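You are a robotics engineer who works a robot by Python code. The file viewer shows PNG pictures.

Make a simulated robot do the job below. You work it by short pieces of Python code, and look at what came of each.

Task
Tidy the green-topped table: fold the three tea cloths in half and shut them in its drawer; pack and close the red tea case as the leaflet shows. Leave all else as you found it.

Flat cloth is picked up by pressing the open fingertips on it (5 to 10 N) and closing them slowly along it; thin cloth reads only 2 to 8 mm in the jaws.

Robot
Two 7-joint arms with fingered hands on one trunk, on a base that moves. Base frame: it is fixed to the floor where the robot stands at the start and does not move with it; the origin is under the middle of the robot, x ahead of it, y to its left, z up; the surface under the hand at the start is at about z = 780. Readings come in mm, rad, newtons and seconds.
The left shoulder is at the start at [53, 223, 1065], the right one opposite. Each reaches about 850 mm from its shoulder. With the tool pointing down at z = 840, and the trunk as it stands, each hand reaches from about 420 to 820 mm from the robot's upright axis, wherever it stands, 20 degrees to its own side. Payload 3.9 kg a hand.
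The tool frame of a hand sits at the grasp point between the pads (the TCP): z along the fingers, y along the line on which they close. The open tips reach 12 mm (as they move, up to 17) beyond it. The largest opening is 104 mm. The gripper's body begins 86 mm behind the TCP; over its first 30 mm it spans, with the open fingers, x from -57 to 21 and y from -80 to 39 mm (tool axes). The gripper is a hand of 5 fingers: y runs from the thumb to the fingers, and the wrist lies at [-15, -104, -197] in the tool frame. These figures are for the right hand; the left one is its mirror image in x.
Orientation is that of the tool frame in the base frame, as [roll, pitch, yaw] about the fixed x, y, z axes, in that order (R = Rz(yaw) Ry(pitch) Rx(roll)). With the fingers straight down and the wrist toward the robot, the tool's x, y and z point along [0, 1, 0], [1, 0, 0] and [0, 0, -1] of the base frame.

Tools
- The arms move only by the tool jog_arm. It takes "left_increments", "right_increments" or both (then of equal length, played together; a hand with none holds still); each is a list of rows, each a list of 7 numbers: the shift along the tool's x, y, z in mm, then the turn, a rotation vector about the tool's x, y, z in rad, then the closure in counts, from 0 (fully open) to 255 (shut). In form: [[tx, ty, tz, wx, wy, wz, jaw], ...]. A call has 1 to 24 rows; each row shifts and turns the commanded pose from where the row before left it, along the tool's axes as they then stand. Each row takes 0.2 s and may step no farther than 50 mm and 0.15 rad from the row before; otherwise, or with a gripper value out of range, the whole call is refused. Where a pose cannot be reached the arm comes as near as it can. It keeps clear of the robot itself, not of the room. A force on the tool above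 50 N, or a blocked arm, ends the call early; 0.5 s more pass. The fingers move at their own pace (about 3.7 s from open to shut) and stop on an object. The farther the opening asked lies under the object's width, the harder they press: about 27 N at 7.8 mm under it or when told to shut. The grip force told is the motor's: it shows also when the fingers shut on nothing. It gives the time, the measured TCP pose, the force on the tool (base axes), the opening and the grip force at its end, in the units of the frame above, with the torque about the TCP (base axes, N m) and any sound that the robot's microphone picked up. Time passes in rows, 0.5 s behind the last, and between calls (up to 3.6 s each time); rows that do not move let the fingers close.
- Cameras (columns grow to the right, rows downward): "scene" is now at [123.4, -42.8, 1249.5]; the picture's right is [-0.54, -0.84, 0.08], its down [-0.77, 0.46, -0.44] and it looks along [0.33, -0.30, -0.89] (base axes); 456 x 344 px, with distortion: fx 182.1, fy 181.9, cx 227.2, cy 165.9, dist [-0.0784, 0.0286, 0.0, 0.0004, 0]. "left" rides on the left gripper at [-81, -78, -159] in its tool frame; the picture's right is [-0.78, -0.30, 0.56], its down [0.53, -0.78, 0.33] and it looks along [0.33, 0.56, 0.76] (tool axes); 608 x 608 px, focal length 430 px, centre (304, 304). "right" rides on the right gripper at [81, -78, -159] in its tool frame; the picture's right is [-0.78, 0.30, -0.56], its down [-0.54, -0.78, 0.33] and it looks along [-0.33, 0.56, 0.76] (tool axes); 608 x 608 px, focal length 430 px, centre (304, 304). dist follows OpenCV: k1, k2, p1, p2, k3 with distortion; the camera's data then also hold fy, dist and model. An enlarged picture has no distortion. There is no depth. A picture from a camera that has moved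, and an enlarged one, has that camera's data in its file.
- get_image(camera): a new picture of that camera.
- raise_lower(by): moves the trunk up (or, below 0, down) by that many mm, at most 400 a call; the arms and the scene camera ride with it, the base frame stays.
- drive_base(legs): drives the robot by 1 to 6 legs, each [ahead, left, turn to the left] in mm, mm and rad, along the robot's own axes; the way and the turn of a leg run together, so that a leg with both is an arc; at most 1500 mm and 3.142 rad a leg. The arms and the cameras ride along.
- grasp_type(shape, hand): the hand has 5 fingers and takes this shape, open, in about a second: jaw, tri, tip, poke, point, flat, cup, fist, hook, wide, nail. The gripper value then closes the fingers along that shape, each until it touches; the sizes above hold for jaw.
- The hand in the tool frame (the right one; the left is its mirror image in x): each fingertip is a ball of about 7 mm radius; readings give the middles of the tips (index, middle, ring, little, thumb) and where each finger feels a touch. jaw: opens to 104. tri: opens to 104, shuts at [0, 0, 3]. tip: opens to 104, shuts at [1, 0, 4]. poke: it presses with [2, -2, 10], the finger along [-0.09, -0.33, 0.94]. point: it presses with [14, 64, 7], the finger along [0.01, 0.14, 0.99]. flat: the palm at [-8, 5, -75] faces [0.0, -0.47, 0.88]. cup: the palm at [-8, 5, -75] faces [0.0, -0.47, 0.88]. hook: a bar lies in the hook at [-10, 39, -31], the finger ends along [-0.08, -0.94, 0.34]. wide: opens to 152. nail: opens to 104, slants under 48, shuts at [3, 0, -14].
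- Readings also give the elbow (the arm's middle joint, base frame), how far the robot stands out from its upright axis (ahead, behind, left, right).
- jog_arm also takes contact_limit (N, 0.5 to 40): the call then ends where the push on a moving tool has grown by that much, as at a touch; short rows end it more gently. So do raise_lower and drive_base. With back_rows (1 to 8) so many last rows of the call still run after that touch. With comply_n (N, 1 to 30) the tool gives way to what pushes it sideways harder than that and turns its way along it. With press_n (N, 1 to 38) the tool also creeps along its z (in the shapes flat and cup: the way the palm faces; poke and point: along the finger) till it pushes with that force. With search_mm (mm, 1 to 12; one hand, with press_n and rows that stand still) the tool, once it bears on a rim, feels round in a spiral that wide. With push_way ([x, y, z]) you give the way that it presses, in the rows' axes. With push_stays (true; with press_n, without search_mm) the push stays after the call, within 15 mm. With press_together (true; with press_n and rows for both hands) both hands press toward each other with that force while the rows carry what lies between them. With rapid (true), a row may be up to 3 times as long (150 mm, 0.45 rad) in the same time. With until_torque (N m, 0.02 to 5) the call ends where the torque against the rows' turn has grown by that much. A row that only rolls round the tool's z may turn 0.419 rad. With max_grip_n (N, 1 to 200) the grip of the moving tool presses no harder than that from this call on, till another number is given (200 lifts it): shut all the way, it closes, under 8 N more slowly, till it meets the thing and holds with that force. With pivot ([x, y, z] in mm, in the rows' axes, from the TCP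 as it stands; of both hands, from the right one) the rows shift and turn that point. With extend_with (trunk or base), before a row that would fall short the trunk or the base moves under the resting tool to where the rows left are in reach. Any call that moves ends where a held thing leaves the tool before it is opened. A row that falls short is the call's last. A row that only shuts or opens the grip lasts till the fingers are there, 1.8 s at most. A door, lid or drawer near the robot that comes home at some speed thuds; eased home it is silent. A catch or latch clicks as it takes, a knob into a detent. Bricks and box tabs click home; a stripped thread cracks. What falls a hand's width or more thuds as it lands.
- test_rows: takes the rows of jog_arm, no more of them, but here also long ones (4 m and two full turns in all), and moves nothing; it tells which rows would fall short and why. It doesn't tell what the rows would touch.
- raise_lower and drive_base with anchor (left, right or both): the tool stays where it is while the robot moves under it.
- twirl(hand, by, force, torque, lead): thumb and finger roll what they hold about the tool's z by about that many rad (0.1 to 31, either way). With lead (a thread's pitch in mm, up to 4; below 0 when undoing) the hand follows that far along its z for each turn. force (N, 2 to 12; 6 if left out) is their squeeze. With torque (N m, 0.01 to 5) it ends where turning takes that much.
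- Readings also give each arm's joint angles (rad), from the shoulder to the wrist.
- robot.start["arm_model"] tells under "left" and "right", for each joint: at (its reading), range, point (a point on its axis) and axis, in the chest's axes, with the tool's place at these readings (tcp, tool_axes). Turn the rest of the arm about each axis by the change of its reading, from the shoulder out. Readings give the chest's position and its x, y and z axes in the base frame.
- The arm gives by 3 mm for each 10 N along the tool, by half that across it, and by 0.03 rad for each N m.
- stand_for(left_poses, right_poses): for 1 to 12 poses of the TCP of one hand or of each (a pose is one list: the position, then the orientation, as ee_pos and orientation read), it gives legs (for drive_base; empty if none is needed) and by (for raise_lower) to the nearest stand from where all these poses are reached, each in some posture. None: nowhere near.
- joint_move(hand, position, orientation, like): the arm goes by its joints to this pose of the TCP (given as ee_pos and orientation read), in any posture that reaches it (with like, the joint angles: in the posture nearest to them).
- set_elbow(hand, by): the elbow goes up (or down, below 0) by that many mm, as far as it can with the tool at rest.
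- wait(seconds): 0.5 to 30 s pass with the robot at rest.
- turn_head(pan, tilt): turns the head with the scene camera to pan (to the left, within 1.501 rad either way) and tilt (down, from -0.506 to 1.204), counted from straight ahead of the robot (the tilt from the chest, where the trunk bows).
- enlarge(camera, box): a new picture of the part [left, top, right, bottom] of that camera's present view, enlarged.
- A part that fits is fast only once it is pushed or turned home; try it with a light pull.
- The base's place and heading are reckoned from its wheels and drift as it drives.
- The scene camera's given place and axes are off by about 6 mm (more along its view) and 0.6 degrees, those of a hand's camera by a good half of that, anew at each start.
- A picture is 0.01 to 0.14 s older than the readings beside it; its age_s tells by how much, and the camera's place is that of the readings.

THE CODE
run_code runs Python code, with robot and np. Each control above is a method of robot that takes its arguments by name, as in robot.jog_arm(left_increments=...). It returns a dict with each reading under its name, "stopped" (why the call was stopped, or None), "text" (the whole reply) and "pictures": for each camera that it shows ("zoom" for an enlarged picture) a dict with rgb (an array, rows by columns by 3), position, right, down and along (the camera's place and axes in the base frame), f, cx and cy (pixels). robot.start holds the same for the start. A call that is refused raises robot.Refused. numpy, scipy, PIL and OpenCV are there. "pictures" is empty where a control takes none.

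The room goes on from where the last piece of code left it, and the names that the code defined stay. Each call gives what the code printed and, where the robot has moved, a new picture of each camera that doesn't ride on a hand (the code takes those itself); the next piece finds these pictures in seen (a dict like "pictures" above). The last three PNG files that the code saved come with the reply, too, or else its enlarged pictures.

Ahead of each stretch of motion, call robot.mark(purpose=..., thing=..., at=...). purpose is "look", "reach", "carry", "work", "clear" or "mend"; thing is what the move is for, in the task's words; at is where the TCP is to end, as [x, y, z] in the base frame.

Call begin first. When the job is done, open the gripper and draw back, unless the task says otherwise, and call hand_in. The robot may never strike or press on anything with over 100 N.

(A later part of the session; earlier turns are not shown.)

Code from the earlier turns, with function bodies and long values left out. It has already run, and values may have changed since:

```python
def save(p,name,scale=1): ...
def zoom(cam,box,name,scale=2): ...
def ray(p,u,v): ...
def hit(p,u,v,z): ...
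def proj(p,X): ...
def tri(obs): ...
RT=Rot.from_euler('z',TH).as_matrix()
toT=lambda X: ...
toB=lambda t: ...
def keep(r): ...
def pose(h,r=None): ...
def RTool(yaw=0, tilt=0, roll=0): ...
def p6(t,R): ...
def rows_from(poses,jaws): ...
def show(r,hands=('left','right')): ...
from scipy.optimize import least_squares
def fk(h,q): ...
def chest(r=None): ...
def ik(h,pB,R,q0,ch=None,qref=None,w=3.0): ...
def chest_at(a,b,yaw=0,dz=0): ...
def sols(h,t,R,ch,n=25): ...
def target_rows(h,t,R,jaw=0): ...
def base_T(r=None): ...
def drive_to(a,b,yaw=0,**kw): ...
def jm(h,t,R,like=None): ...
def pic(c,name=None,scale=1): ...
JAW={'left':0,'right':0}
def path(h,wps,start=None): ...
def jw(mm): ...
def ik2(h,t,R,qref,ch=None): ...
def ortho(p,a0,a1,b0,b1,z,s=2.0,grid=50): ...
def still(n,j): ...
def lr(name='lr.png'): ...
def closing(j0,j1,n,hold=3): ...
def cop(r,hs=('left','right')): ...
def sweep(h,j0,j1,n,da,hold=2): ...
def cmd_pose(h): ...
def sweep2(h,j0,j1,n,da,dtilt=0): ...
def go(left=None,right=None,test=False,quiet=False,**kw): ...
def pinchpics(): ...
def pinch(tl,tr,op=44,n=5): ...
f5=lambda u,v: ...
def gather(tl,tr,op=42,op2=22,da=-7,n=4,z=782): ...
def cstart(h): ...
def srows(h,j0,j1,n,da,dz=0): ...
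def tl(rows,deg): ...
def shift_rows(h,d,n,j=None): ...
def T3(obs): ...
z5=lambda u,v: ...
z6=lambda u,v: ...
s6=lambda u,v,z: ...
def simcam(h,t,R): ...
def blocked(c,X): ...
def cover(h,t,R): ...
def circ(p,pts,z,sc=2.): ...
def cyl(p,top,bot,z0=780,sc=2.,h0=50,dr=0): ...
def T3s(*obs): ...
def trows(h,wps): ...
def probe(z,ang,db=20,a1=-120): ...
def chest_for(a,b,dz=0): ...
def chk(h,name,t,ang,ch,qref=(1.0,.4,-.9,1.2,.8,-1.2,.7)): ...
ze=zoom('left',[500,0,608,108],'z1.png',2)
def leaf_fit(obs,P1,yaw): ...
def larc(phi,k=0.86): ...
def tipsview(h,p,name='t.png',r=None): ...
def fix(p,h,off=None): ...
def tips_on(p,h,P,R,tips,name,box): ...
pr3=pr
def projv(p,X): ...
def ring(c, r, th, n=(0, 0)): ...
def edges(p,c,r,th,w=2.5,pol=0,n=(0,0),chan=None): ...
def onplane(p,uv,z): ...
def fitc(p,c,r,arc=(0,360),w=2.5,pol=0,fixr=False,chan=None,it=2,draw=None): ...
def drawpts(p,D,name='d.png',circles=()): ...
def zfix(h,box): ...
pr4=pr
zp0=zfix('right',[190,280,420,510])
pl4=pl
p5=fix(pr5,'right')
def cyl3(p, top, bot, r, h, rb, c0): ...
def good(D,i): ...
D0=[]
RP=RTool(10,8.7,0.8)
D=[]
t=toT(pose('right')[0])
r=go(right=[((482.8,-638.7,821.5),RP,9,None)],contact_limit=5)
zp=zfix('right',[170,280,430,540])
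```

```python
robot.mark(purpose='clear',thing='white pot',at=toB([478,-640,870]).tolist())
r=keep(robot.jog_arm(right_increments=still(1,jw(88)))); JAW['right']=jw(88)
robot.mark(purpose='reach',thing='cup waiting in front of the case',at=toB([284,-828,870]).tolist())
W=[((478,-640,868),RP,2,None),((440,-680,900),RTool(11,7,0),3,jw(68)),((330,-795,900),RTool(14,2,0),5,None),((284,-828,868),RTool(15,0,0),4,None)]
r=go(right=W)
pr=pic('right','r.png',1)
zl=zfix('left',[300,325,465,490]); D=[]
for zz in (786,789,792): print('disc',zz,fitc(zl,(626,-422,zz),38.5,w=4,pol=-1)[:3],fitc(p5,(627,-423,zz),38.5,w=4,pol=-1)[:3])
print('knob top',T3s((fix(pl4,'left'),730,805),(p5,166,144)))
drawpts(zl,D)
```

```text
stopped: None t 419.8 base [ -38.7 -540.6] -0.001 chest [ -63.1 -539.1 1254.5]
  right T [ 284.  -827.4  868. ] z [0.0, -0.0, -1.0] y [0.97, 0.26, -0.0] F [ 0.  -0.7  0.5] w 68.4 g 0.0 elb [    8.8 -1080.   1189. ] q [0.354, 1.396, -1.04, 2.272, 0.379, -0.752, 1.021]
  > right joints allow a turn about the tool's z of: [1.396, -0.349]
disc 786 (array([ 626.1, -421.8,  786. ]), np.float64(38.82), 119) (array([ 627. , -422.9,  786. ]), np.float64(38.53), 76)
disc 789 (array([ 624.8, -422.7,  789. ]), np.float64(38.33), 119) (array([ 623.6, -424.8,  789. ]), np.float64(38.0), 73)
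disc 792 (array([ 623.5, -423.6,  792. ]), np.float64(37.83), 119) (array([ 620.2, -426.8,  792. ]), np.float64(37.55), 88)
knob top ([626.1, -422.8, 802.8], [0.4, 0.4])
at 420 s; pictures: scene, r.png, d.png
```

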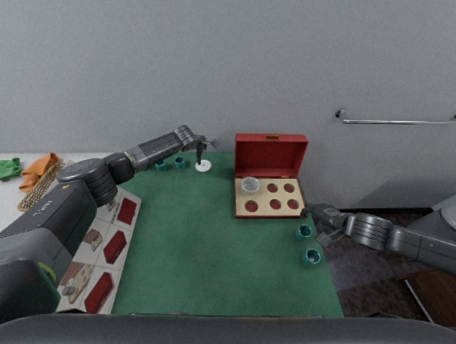

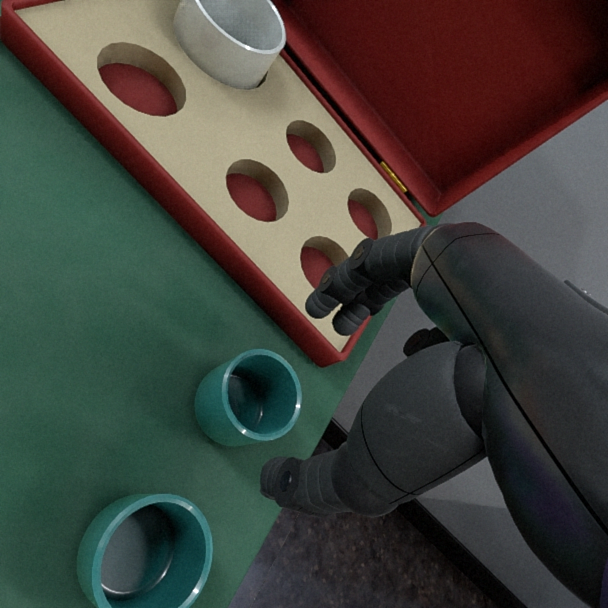

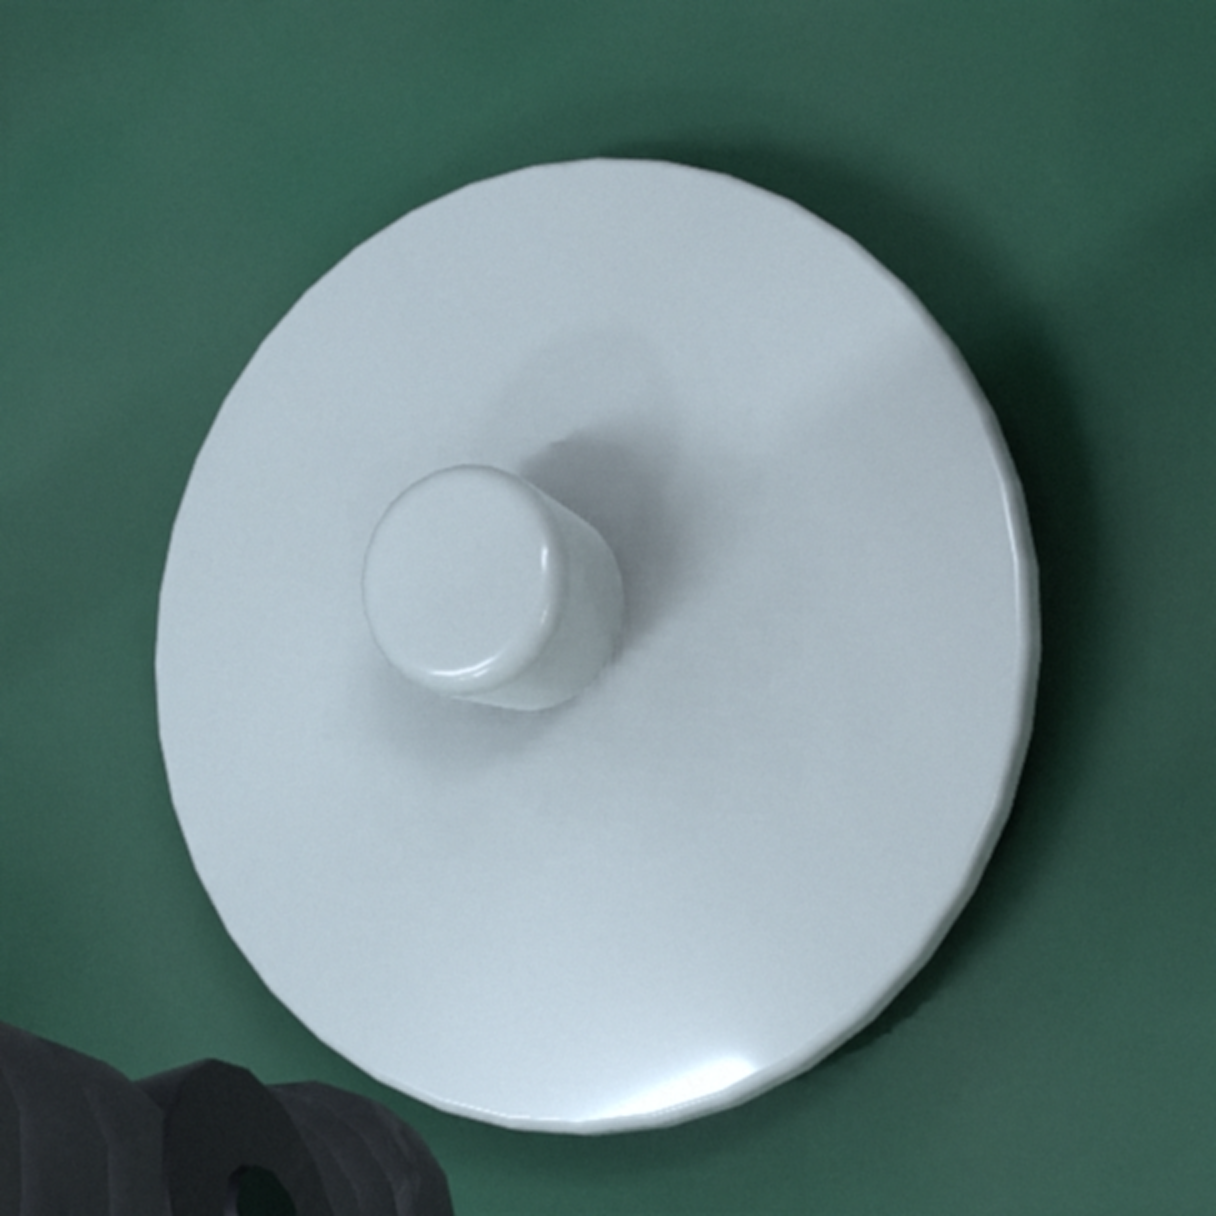

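```python
pr6=pr
robot.mark(purpose='reach',thing="pot's lid, by its knob",at=toB([626,-422.5,804]).tolist())
r=keep(robot.grasp_type(shape='tri',hand='left')); JAW['left']=0
RK=RTool(-8,2.5,0)
W=[((623,-422.4,845),RK,5,jw(27)),((625.7,-422.5,818),RK,6,None)]
go(left=W+[((626,-422.5,800),RK,2,None)],test=True)
r=go(left=W); print(r['left_fingertips'])
zl=zfix('left',[250,300,450,500]); tipsview('left',zl)
```

```text
every row is in reach
left_increments 13 9.9 0.002
stopped: None t 423.8 base [ -38.7 -540.6] -0.001 chest [ -63.  -539.2 1254.5]
  left T [ 625.7 -422.2  817.6] z [0.05, -0.01, -1.0] y [0.99, -0.14, 0.05] F [-0.4  0.5  0.4] w 26.0 g 0.1 elb [ 263.4 -251.9 1110. ] q [1.096, 0.257, -1.433, 0.801, 0.78, -0.663, 0.696]
  > left joints allow a turn about the tool's z of: [0.175, -0.873]
[[-9.0, 21.5, 3.6], [9.2, 18.8, 4.0], [25.0, -7.3, -55.8], [37.3, -8.1, -60.7], [-0.1, -22.0, 3.0]]
[-9.  21.5  3.6] 347.2 226.2 90.0 204
[ 9.2 18.8  4. ] 182.0 372.2 87.2 210
[ -0.1 -22.    3. ] 431.3 804.2 96.7 189
at 424 s; pictures: scene, t.png
```

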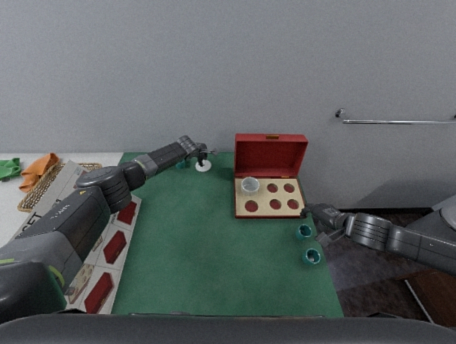

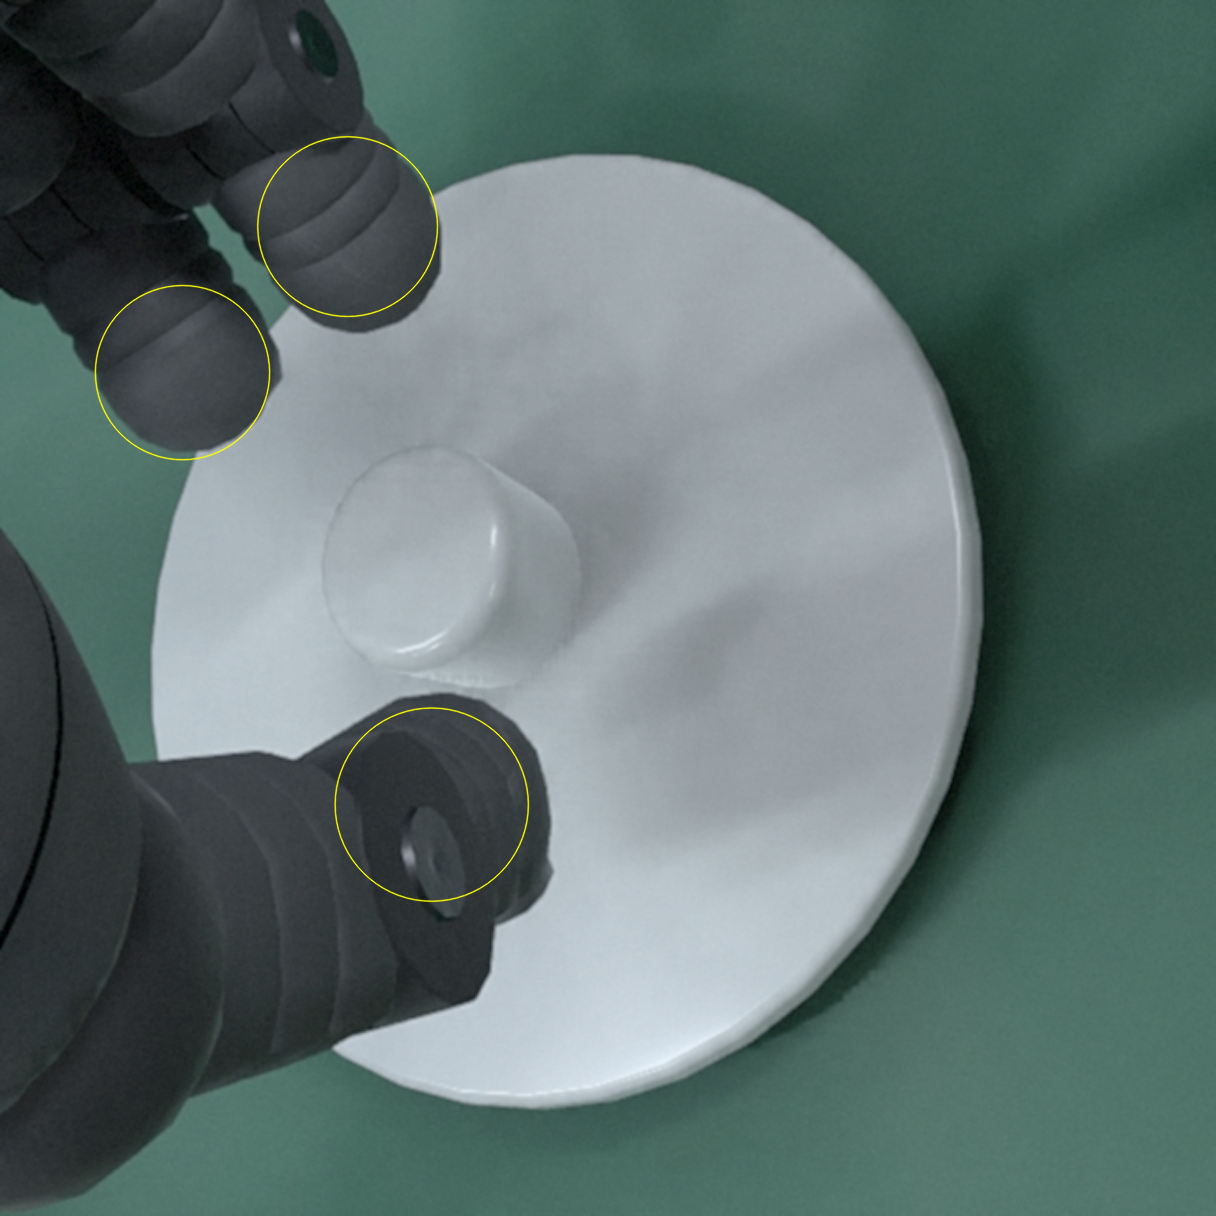

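```python
for zz in (785,787): print(fitc(zl,(626,-422,zz),38.5,w=3,pol=-1))
r=go(left=[((624.7,-422.2,799),RK,6,None)],contact_limit=2); print(r['left_fingertips'])
```

```text
(array([ 626.8, -421.3,  785. ]), np.float64(39.2), 81, 106, 0.18)
(array([ 625.8, -422.1,  787. ]), np.float64(38.79), 82, 107, 0.19)
stopped: stopped in row 6 (left hand): the force on the tool changed by as much as was asked; the commanded pose now lies on the row's line, as far along as the tool got t 425.6 base [ -38.7 -540.6] -0.001 chest [ -63.1 -539.1 1254.5]
  left T [ 625.  -422.1  804.3] z [0.04, -0.0, -1.0] y [0.99, -0.14, 0.04] F [-0.6  0.4  0.8] w 26.0 g 0.1 elb [ 261.8 -259.3 1104. ] q [1.077, 0.234, -1.429, 0.75, 0.782, -0.63, 0.677]
  > left_touch: [-, -, -, -, [-3.1, -25.3, 12.4]]
  > left joints allow a turn about the tool's z of: [0.175, -0.873]
  > stopped in row 6 (left hand): the force on the tool changed by as much as was asked; the commanded pose now lies on the row's line, as far along as the tool got
[[-9.0, 21.5, 3.6], [9.2, 18.8, 4.0], [25.0, -7.3, -55.8], [37.3, -8.1, -60.7], [-0.1, -22.0, 3.0]]
at 426 s; pictures: scene
```

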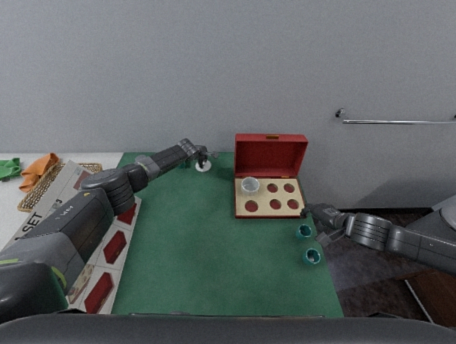

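```python
zl2=zfix('left',[260,310,400,450]); tipsview('left',zl2)
k2=2.
print('knob top',T3s((zl,413,557),(p5,166,144)))
zk=dict(p5)
for zz in (801,803,805): print(zz,toT(hit(zl,413/2,557/2,zz)).round(1))
for zz in (792,794,796): print('base',zz,circ(zl,[(560,515),(581,575),(560,655),(505,686)],zz))
```

```text
[-9.  21.5  3.6] 407.2 232.1 128.6 203
[ 9.2 18.8  4. ] 170.9 440.9 124.7 210
[ -0.1 -22.    3. ] 527.1 1057.2 138.4 189
knob top ([627.1, -421.9, 802.0], [0.7, 0.7])
801 [ 627.5 -420.8  801. ]
803 [ 626.3 -421.7  803. ]
805 [ 625.1 -422.6  805. ]
base 792 (array([ 625.4, -422.4,    7.8]), np.float64(0.2080280836515369))
base 794 (array([ 624.3, -423.2,    7.7]), np.float64(0.2057007119297536))
base 796 (array([ 623.3, -424. ,    7.6]), np.float64(0.20337334021472575))
at 426 s; pictures: t.png
```

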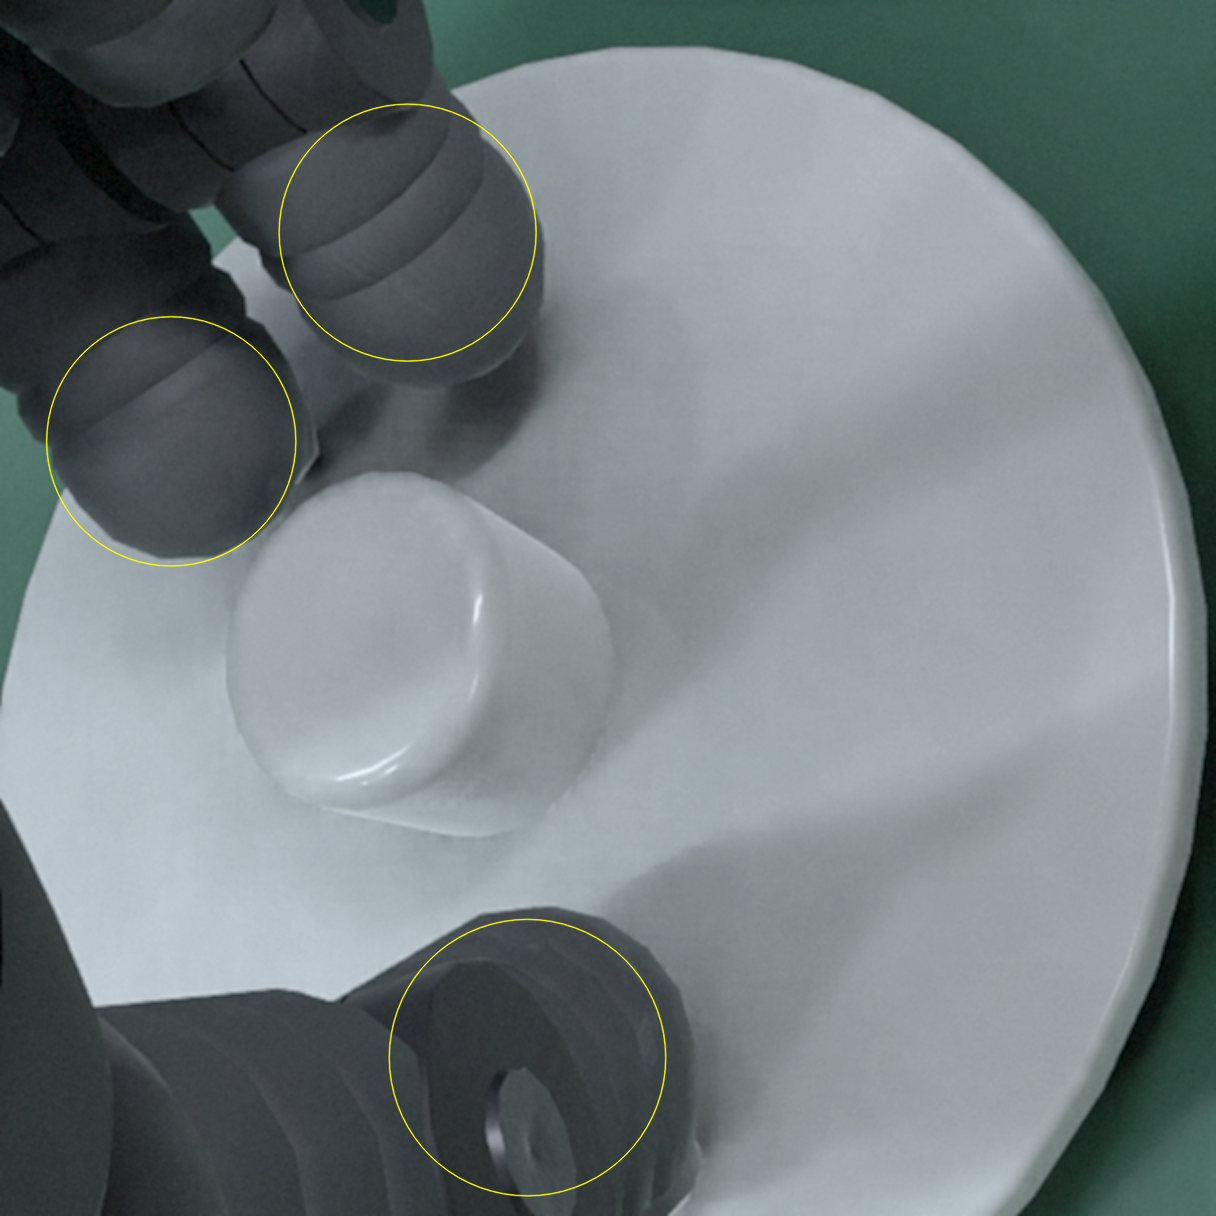

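```python
RK=RTool(-8,-0.5,0)
r=go(left=[((624.7,-421.9,803.8),RK,1,jw(21))],max_grip_n=8)
r=keep(robot.jog_arm(left_increments=still(1,jw(4)))); JAW['left']=jw(4); show(r,['left']); print(r['left_fingertips'])
zl3=zfix('left',[240,290,450,500]); rk0=r; D=[]
print(fitc(zl3,(626,-422,787),38.6,w=3,pol=-1,draw=D)); drawpts(zl3,D)
```

```text
stopped: None t 426.4 base [ -38.7 -540.6] -0.001 chest [ -63.3 -539.2 1254.5]
  left T [ 624.5 -422.3  804.3] z [-0.01, -0.0, -1.0] y [0.99, -0.13, -0.01] F [-0.2 -0.   1.1] w 20.3 g 0.1 elb [ 266.2 -270.7 1107. ] q [1.093, 0.197, -1.415, 0.679, 0.874, -0.663, 0.585]
  > left_touch: [-, [4.5, 15.0, 11.0], -, -, -]
  > left joints allow a turn about the tool's z of: [0.175, -0.698]
stopped: None t 427.7 base [ -38.7 -540.6] -0.001 chest [ -63.5 -539.3 1254.5]
  left T [ 624.4 -422.5  804.5] z [-0.01, -0.0, -1.0] y [0.99, -0.13, -0.01] F [-0.8  0.3  2.4] w 12.2 g 8.3 elb [ 266.  -269.7 1107. ] q [1.093, 0.199, -1.415, 0.681, 0.873, -0.663, 0.586]
  > left_mean force: [0.0, 0.22, 1.98]
  > left_touch: [[-5.0, 11.7, 8.8], [4.8, 9.4, 3.1], -, -, [0.2, -7.3, 1.6]]
  > right_mean force: [-0.01, -0.48, 0.48]
  > left joints allow a turn about the tool's z of: [0.175, -0.698]
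[[-9.3, 12.1, 4.0], [9.1, 12.7, 2.4], [25.0, -7.2, -61.0], [35.6, -8.9, -65.4], [-0.1, -12.3, 3.3]]
(array([ 625.5, -422.4,  787. ]), np.float64(38.47), 83, 103, 0.16)
at 428 s; pictures: scene, d.png
```

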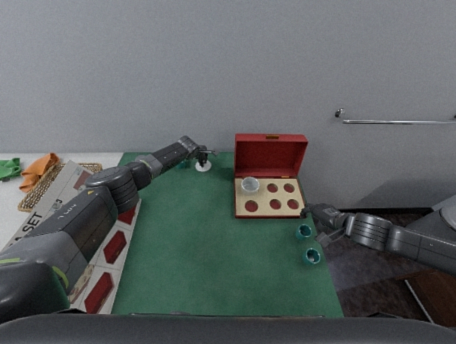

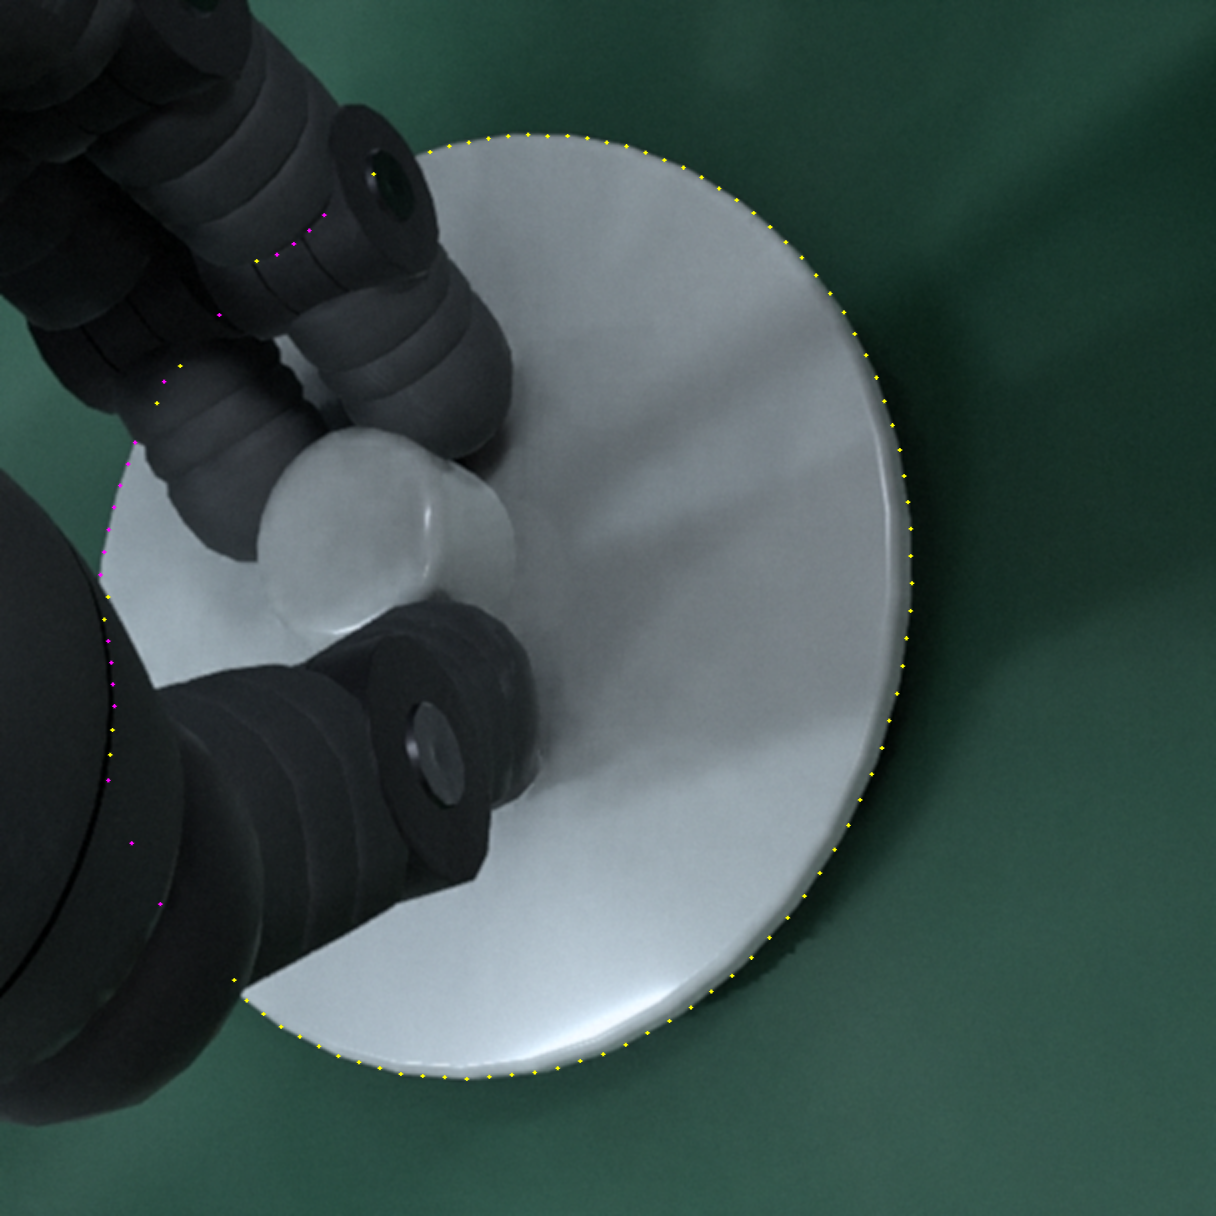

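```python
robot.mark(purpose='carry',thing="pot's lid, onto the pot",at=toB([482,-639,856]).tolist())
r=go(left=[((623,-422.5,818),RK,2,None)]); print(r['left_fingertips'])
zl4=zfix('left',[240,290,450,500]); D=[]
t=toT(pose('left')[0]); print(fitc(zl4,(t[0]+1,t[1],t[2]-17.4),38.6,w=3,pol=-1,draw=D)); drawpts(zl4,D)
```

```text
stopped: None t 428.7 base [ -38.7 -540.6] -0.001 chest [ -63.1 -539.2 1254.5]
  left T [ 622.9 -422.3  818. ] z [-0.01, 0.01, -1.0] y [0.99, -0.13, -0.01] F [-0.3  0.3 -0.4] w 11.7 g 8.3 elb [ 267.1 -260.3 1112. ] q [1.108, 0.23, -1.417, 0.757, 0.845, -0.712, 0.628]
  > left_touch: [[-4.7, 9.1, 3.7], [5.3, 9.4, 2.8], -, -, [0.2, -6.9, 1.5]]
  > left joints allow a turn about the tool's z of: [0.175, -0.873]
[[-9.3, 12.1, 4.0], [9.1, 12.7, 2.4], [25.3, -5.4, -64.8], [36.8, -5.9, -69.4], [-0.1, -12.3, 3.3]]
(array([ 623.4, -422.3,  800.6]), np.float64(38.08), 76, 98, 0.16)
at 429 s; pictures: scene, d.png
```

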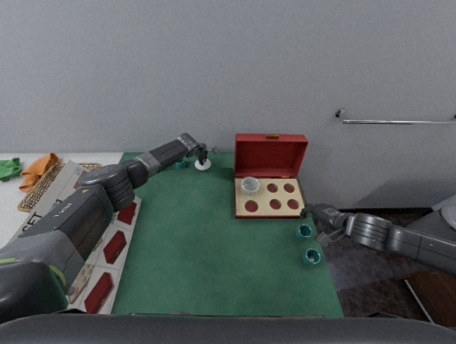

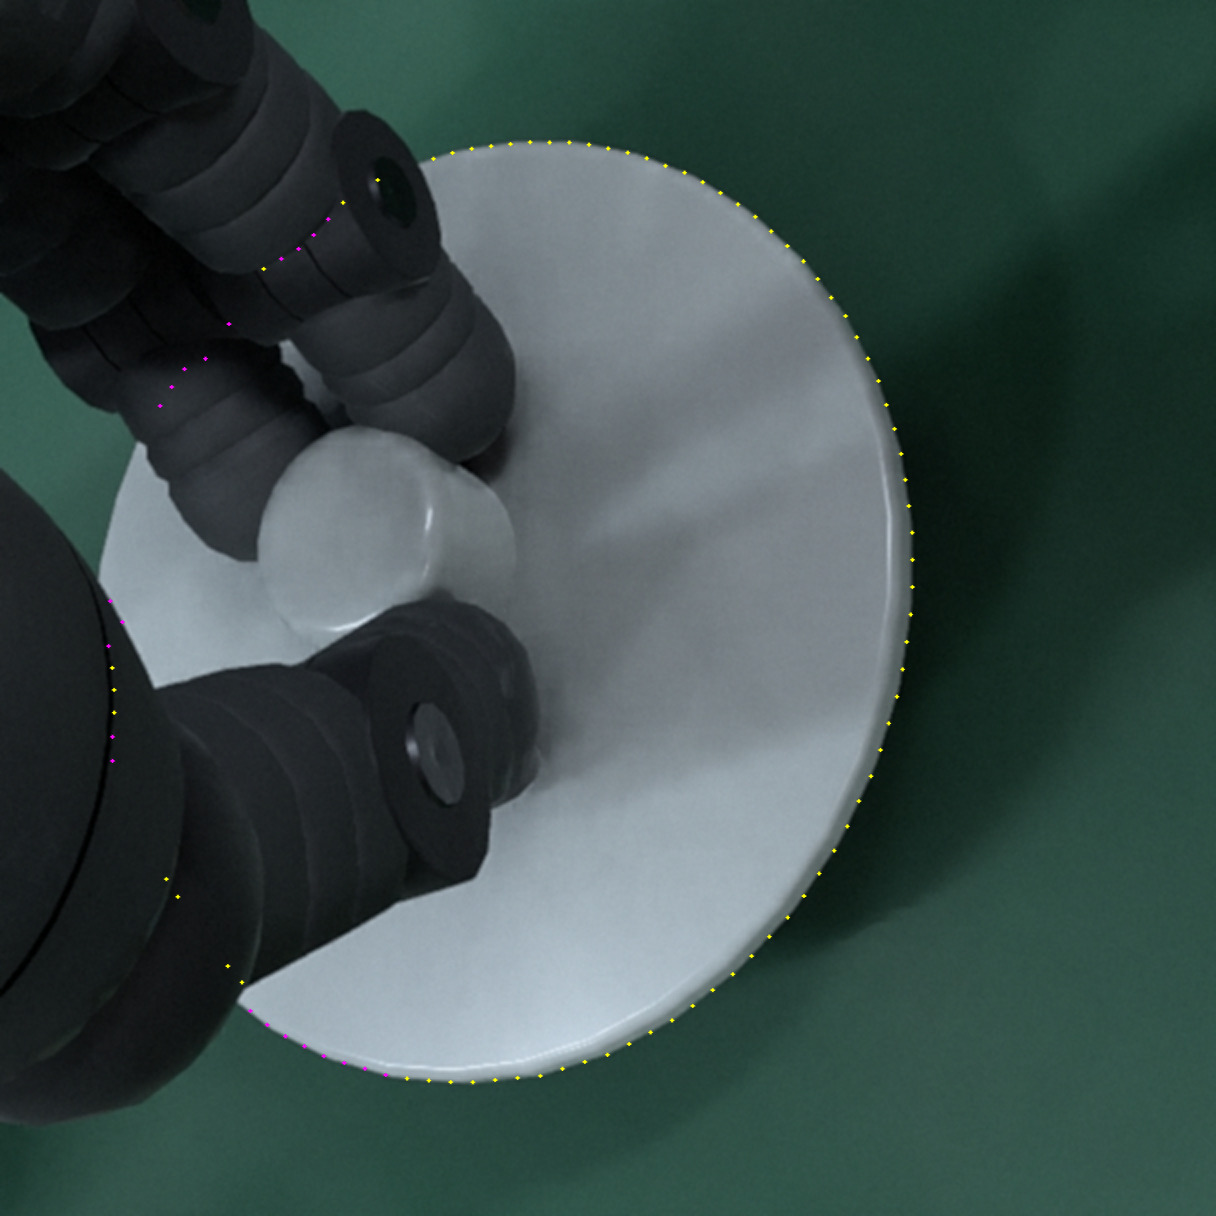

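```python
RK2=RTool(-20,-0.5,0)
W=[((600,-432,865),RTool(-9,-0.5,0),3,None),((515,-510,895),RTool(-14,-0.5,0),5,None),((481,-636,892),RK2,6,None)]
r=go(left=W)
pl=pic('left','l.png',2)
zl5=zfix('left',[240,290,500,550]); D=[]
t=toT(pose('left')[0]); print('lid',fitc(zl5,(t[0]+.5,t[1],t[2]-17.4),38.3,w=3,pol=-1,draw=D))
for zz in (833,835,837): print('pot',fitc(zl5,(482,-639,zz),37.3,arc=(130,340),w=3,pol=-1,draw=D if zz==835 else None))
drawpts(zl5,D)
```

```text
stopped: None t 432.0 base [ -38.7 -540.6] -0.001 chest [ -63.4 -540.4 1254.2]
  left T [ 479.3 -636.1  892.2] z [-0.01, 0.01, -1.0] y [0.94, -0.34, -0.01] F [-0.3  0.4 -0.2] w 11.7 g 8.0 elb [ 274.2 -304.8 1117. ] q [1.134, 0.094, -1.482, 1.346, 0.597, -1.143, 1.03]
  > left_touch: [[-4.6, 9.3, 4.3], [4.5, 8.6, 2.7], -, -, [-0.3, -7.0, 2.8]]
  > left joints allow a turn about the tool's z of: [1.571, -1.222]
lid (array([ 480.9, -635.3,  874.8]), np.float64(38.47), 62, 92, 0.16)
pot (array([ 482.5, -637.5,  833. ]), np.float64(37.97), 53, 59, 0.07)
pot (array([ 481.6, -638. ,  835. ]), np.float64(37.62), 53, 59, 0.07)
pot (array([ 480.6, -638.5,  837. ]), np.float64(37.26), 53, 59, 0.07)
at 432 s; pictures: scene, l.png, d.png
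```

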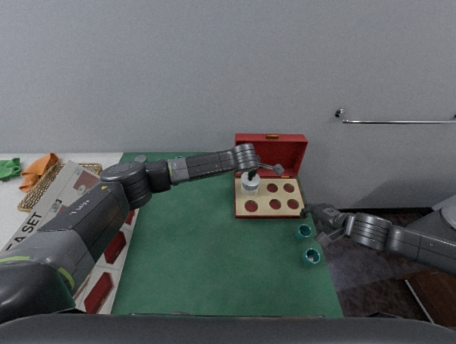

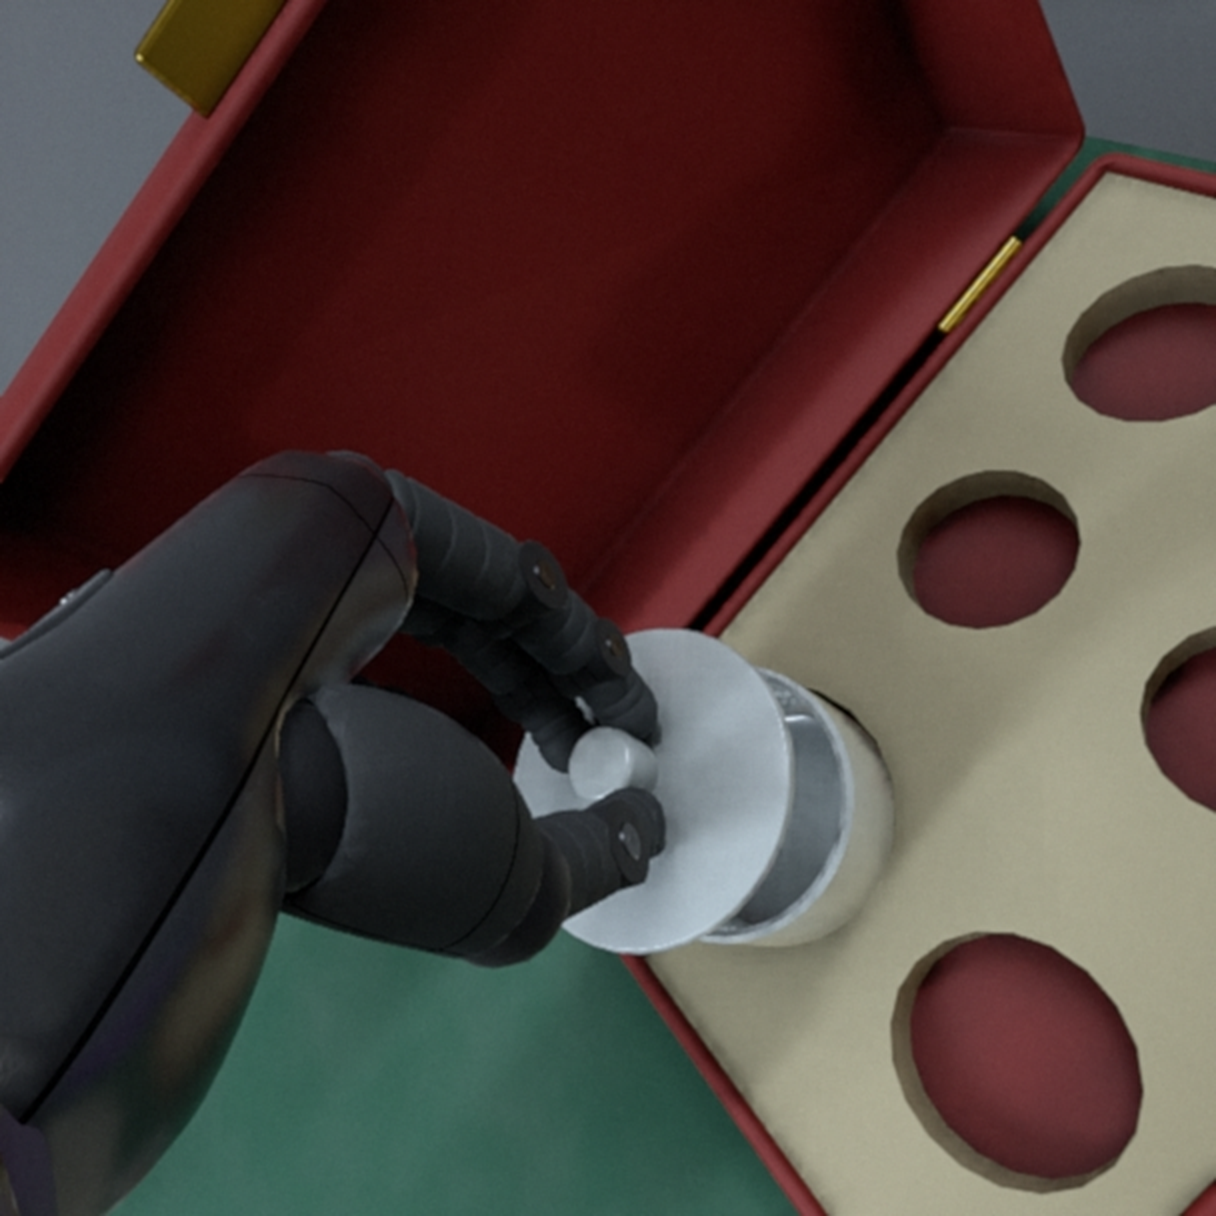

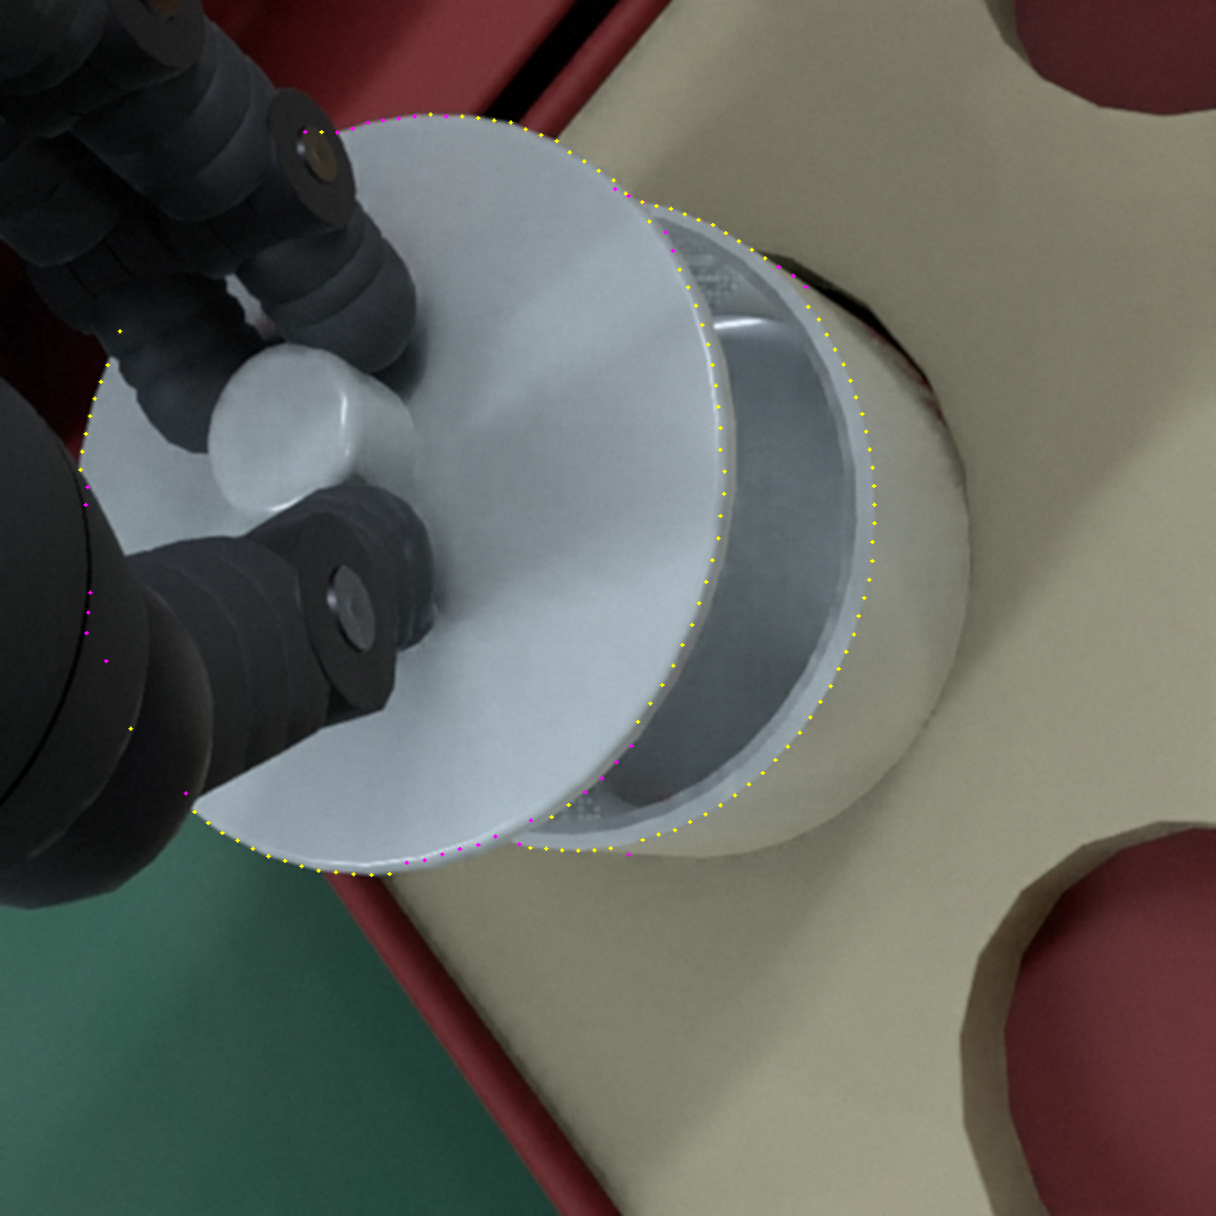

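```python
pl5=fix(pl,'left')
r=go(left=[((480.6,-638.1,874),RK2,2,None),((480.6,-638.1,864),RK2,2,None)])
r=go(left=[((480.6,-638.1,850),RK2,6,None)],contact_limit=3); print(r['left_ft_torque'])
zl6=zfix('left',[240,290,500,550]); drawpts(zl6,[])
zr=zfix('right',[150,0,310,160]); drawpts(zr,[],'e.png')
```

```text
stopped: None t 433.5 base [ -38.7 -540.6] -0.001 chest [ -63.4 -540.1 1254.3]
  left T [ 480.7 -638.5  864. ] z [-0.01, 0.0, -1.0] y [0.94, -0.34, -0.01] F [-0.2  0.4 -0.1] w 10.4 g 8.0 elb [ 269.4 -310.9 1107. ] q [1.103, 0.075, -1.517, 1.278, 0.572, -1.072, 1.042]
  > left_touch: [[-4.4, 9.1, 3.8], [4.8, 8.7, 3.1], -, -, [1.7, -7.1, 2.7]]
  > left joints allow a turn about the tool's z of: [1.396, -1.047]
stopped: stopped in row 6 (left hand): the force on the tool changed by as much as was asked; the commanded pose now lies on the row's line, as far along as the tool got t 435.4 base [ -38.7 -540.6] -0.001 chest [ -63.4 -540.1 1254.3]
  left T [ 480.7 -638.1  854.9] z [-0.01, 0.0, -1.0] y [0.94, -0.34, -0.01] F [-0.3  0.4  0.9] w 10.9 g 8.4 elb [ 266.6 -312.4 1102. ] q [1.087, 0.07, -1.518, 1.26, 0.559, -1.054, 1.042]
  > left_touch: [[-4.8, 10.4, 6.8], [5.0, 8.8, 2.2], -, -, [0.0, -7.3, 3.1]]
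  > left joints allow a turn about the tool's z of: [1.396, -1.047]
  > stopped in row 6 (left hand): the force on the tool changed by as much as was asked; the commanded pose now lies on the row's line, as far along as the tool got
[-0.04, -0.01, -0.02]
at 435 s; pictures: scene, d.png, e.png
```

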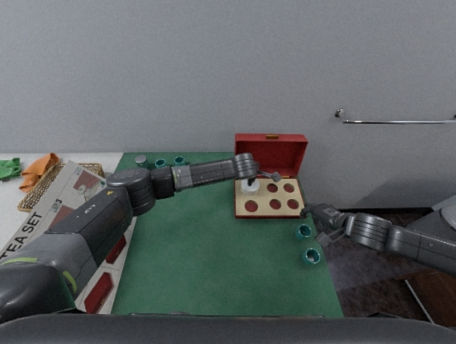

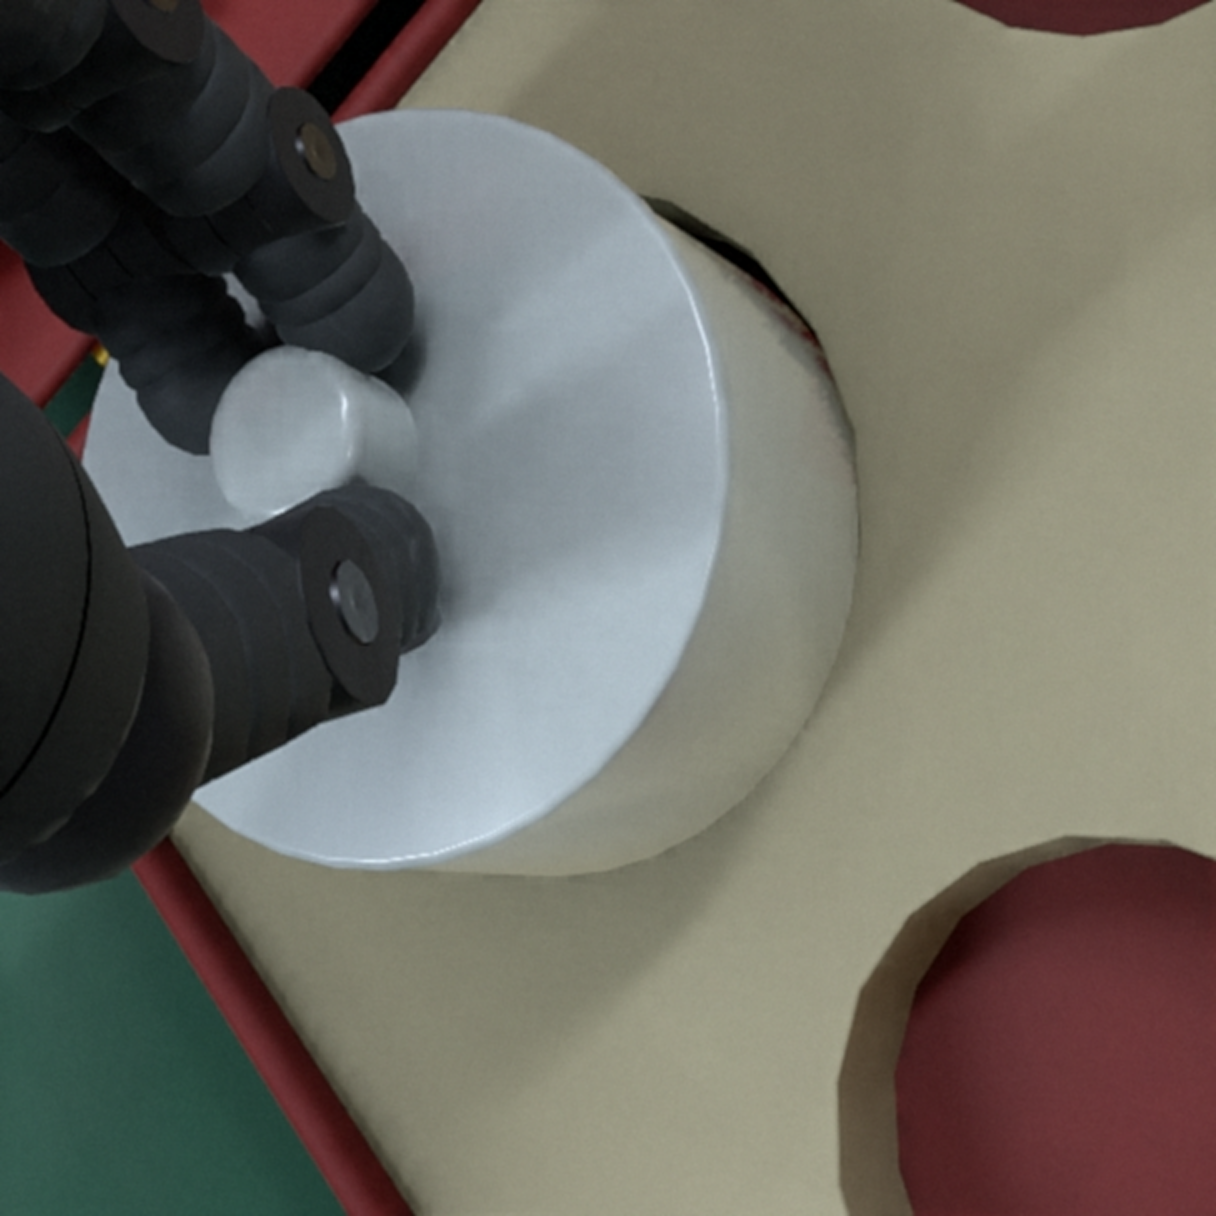

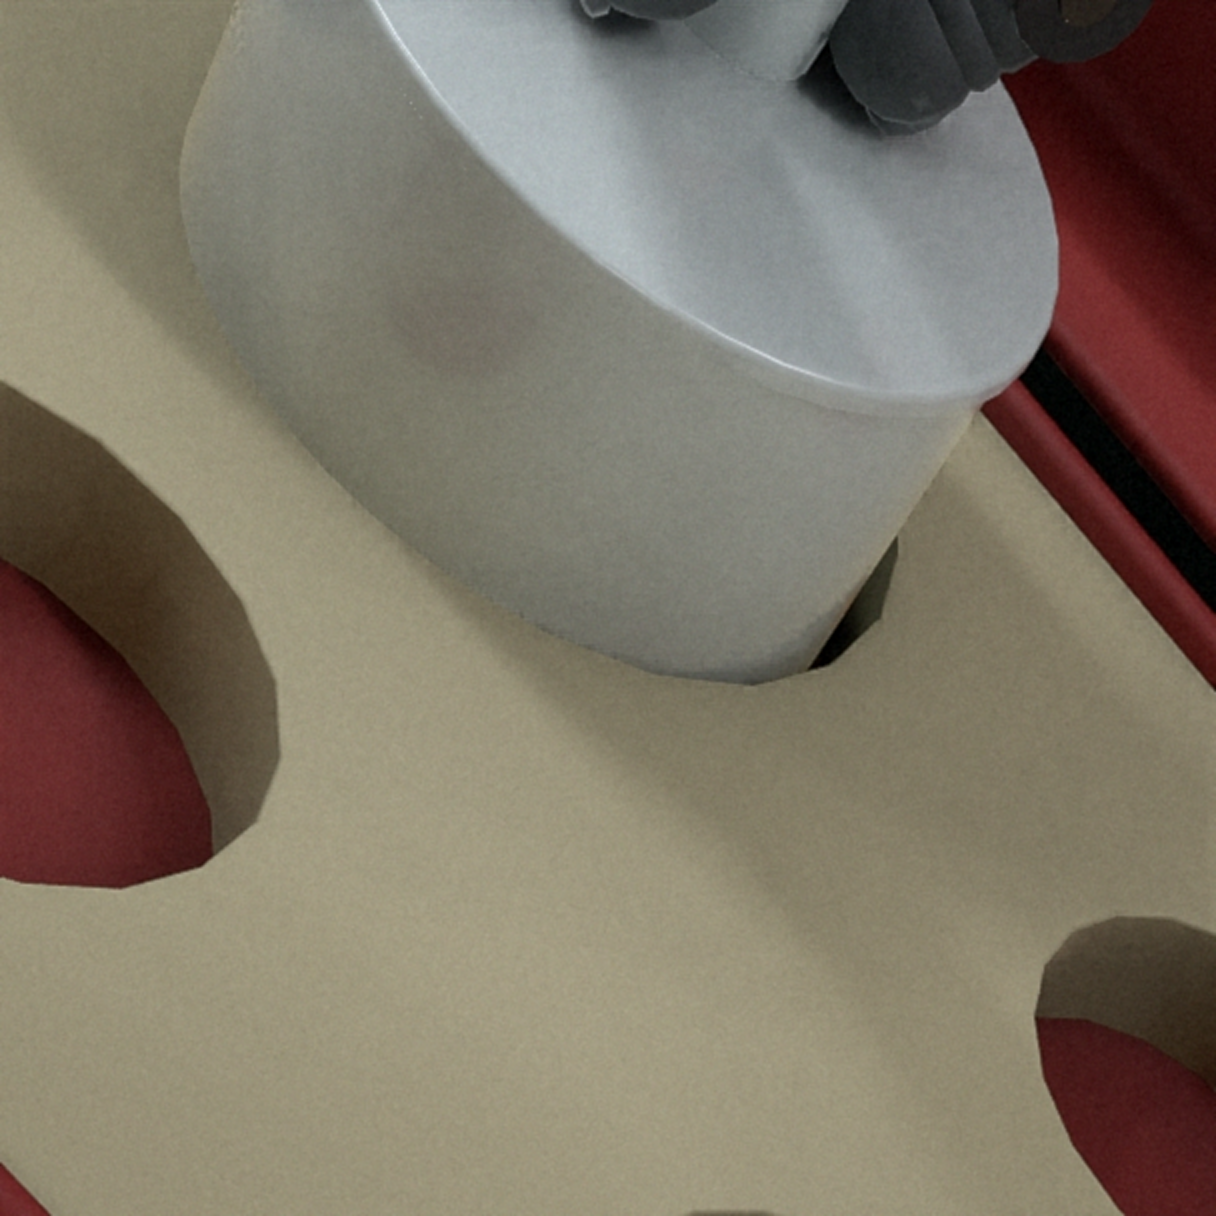

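```python
robot.mark(purpose='clear',thing="pot's lid",at=toB([479,-636,885]).tolist())
r=go(left=[((480.7,-638.1,855.5),RK2,1,jw(24)),((480.7,-638.1,857),RK2,1,None)],quiet=True)
robot.mark(purpose='reach',thing='grey caddy',at=toB([616,-134,840]).tolist())
W=[((478,-634,885),RK2,2,None),((490,-520,920),RTool(-12,0,0),4,jw(72)),((570,-260,925),RTool(10,0,0),7,None),((612,-137,890),RTool(20,0,0),5,None)]
go(left=W+[((616,-134,838),RTool(20,0,0),3,None)],test=True)
r=go(left=W)
pl=pic('left','l.png',2); ps=pic('scene','s.png',2)
```

```text
every row is in reach
left_increments 21 42.6 0.055
stopped: None t 440.4 base [ -38.7 -540.6] -0.001 chest [ -63.  -537.7 1254.6]
  left T [ 612.4 -136.2  891.3] z [-0.0, -0.0, -1.0] y [0.94, 0.34, -0.0] F [-0.5  0.1  0.3] w 72.0 g 0.1 elb [ 214.6 -113.8 1152. ] q [1.141, 0.719, -1.281, 0.948, 0.883, -0.859, 0.749]
  > left joints allow a turn about the tool's z of: [0.873, -1.047]
at 440 s; pictures: scene, l.png, s.png
```

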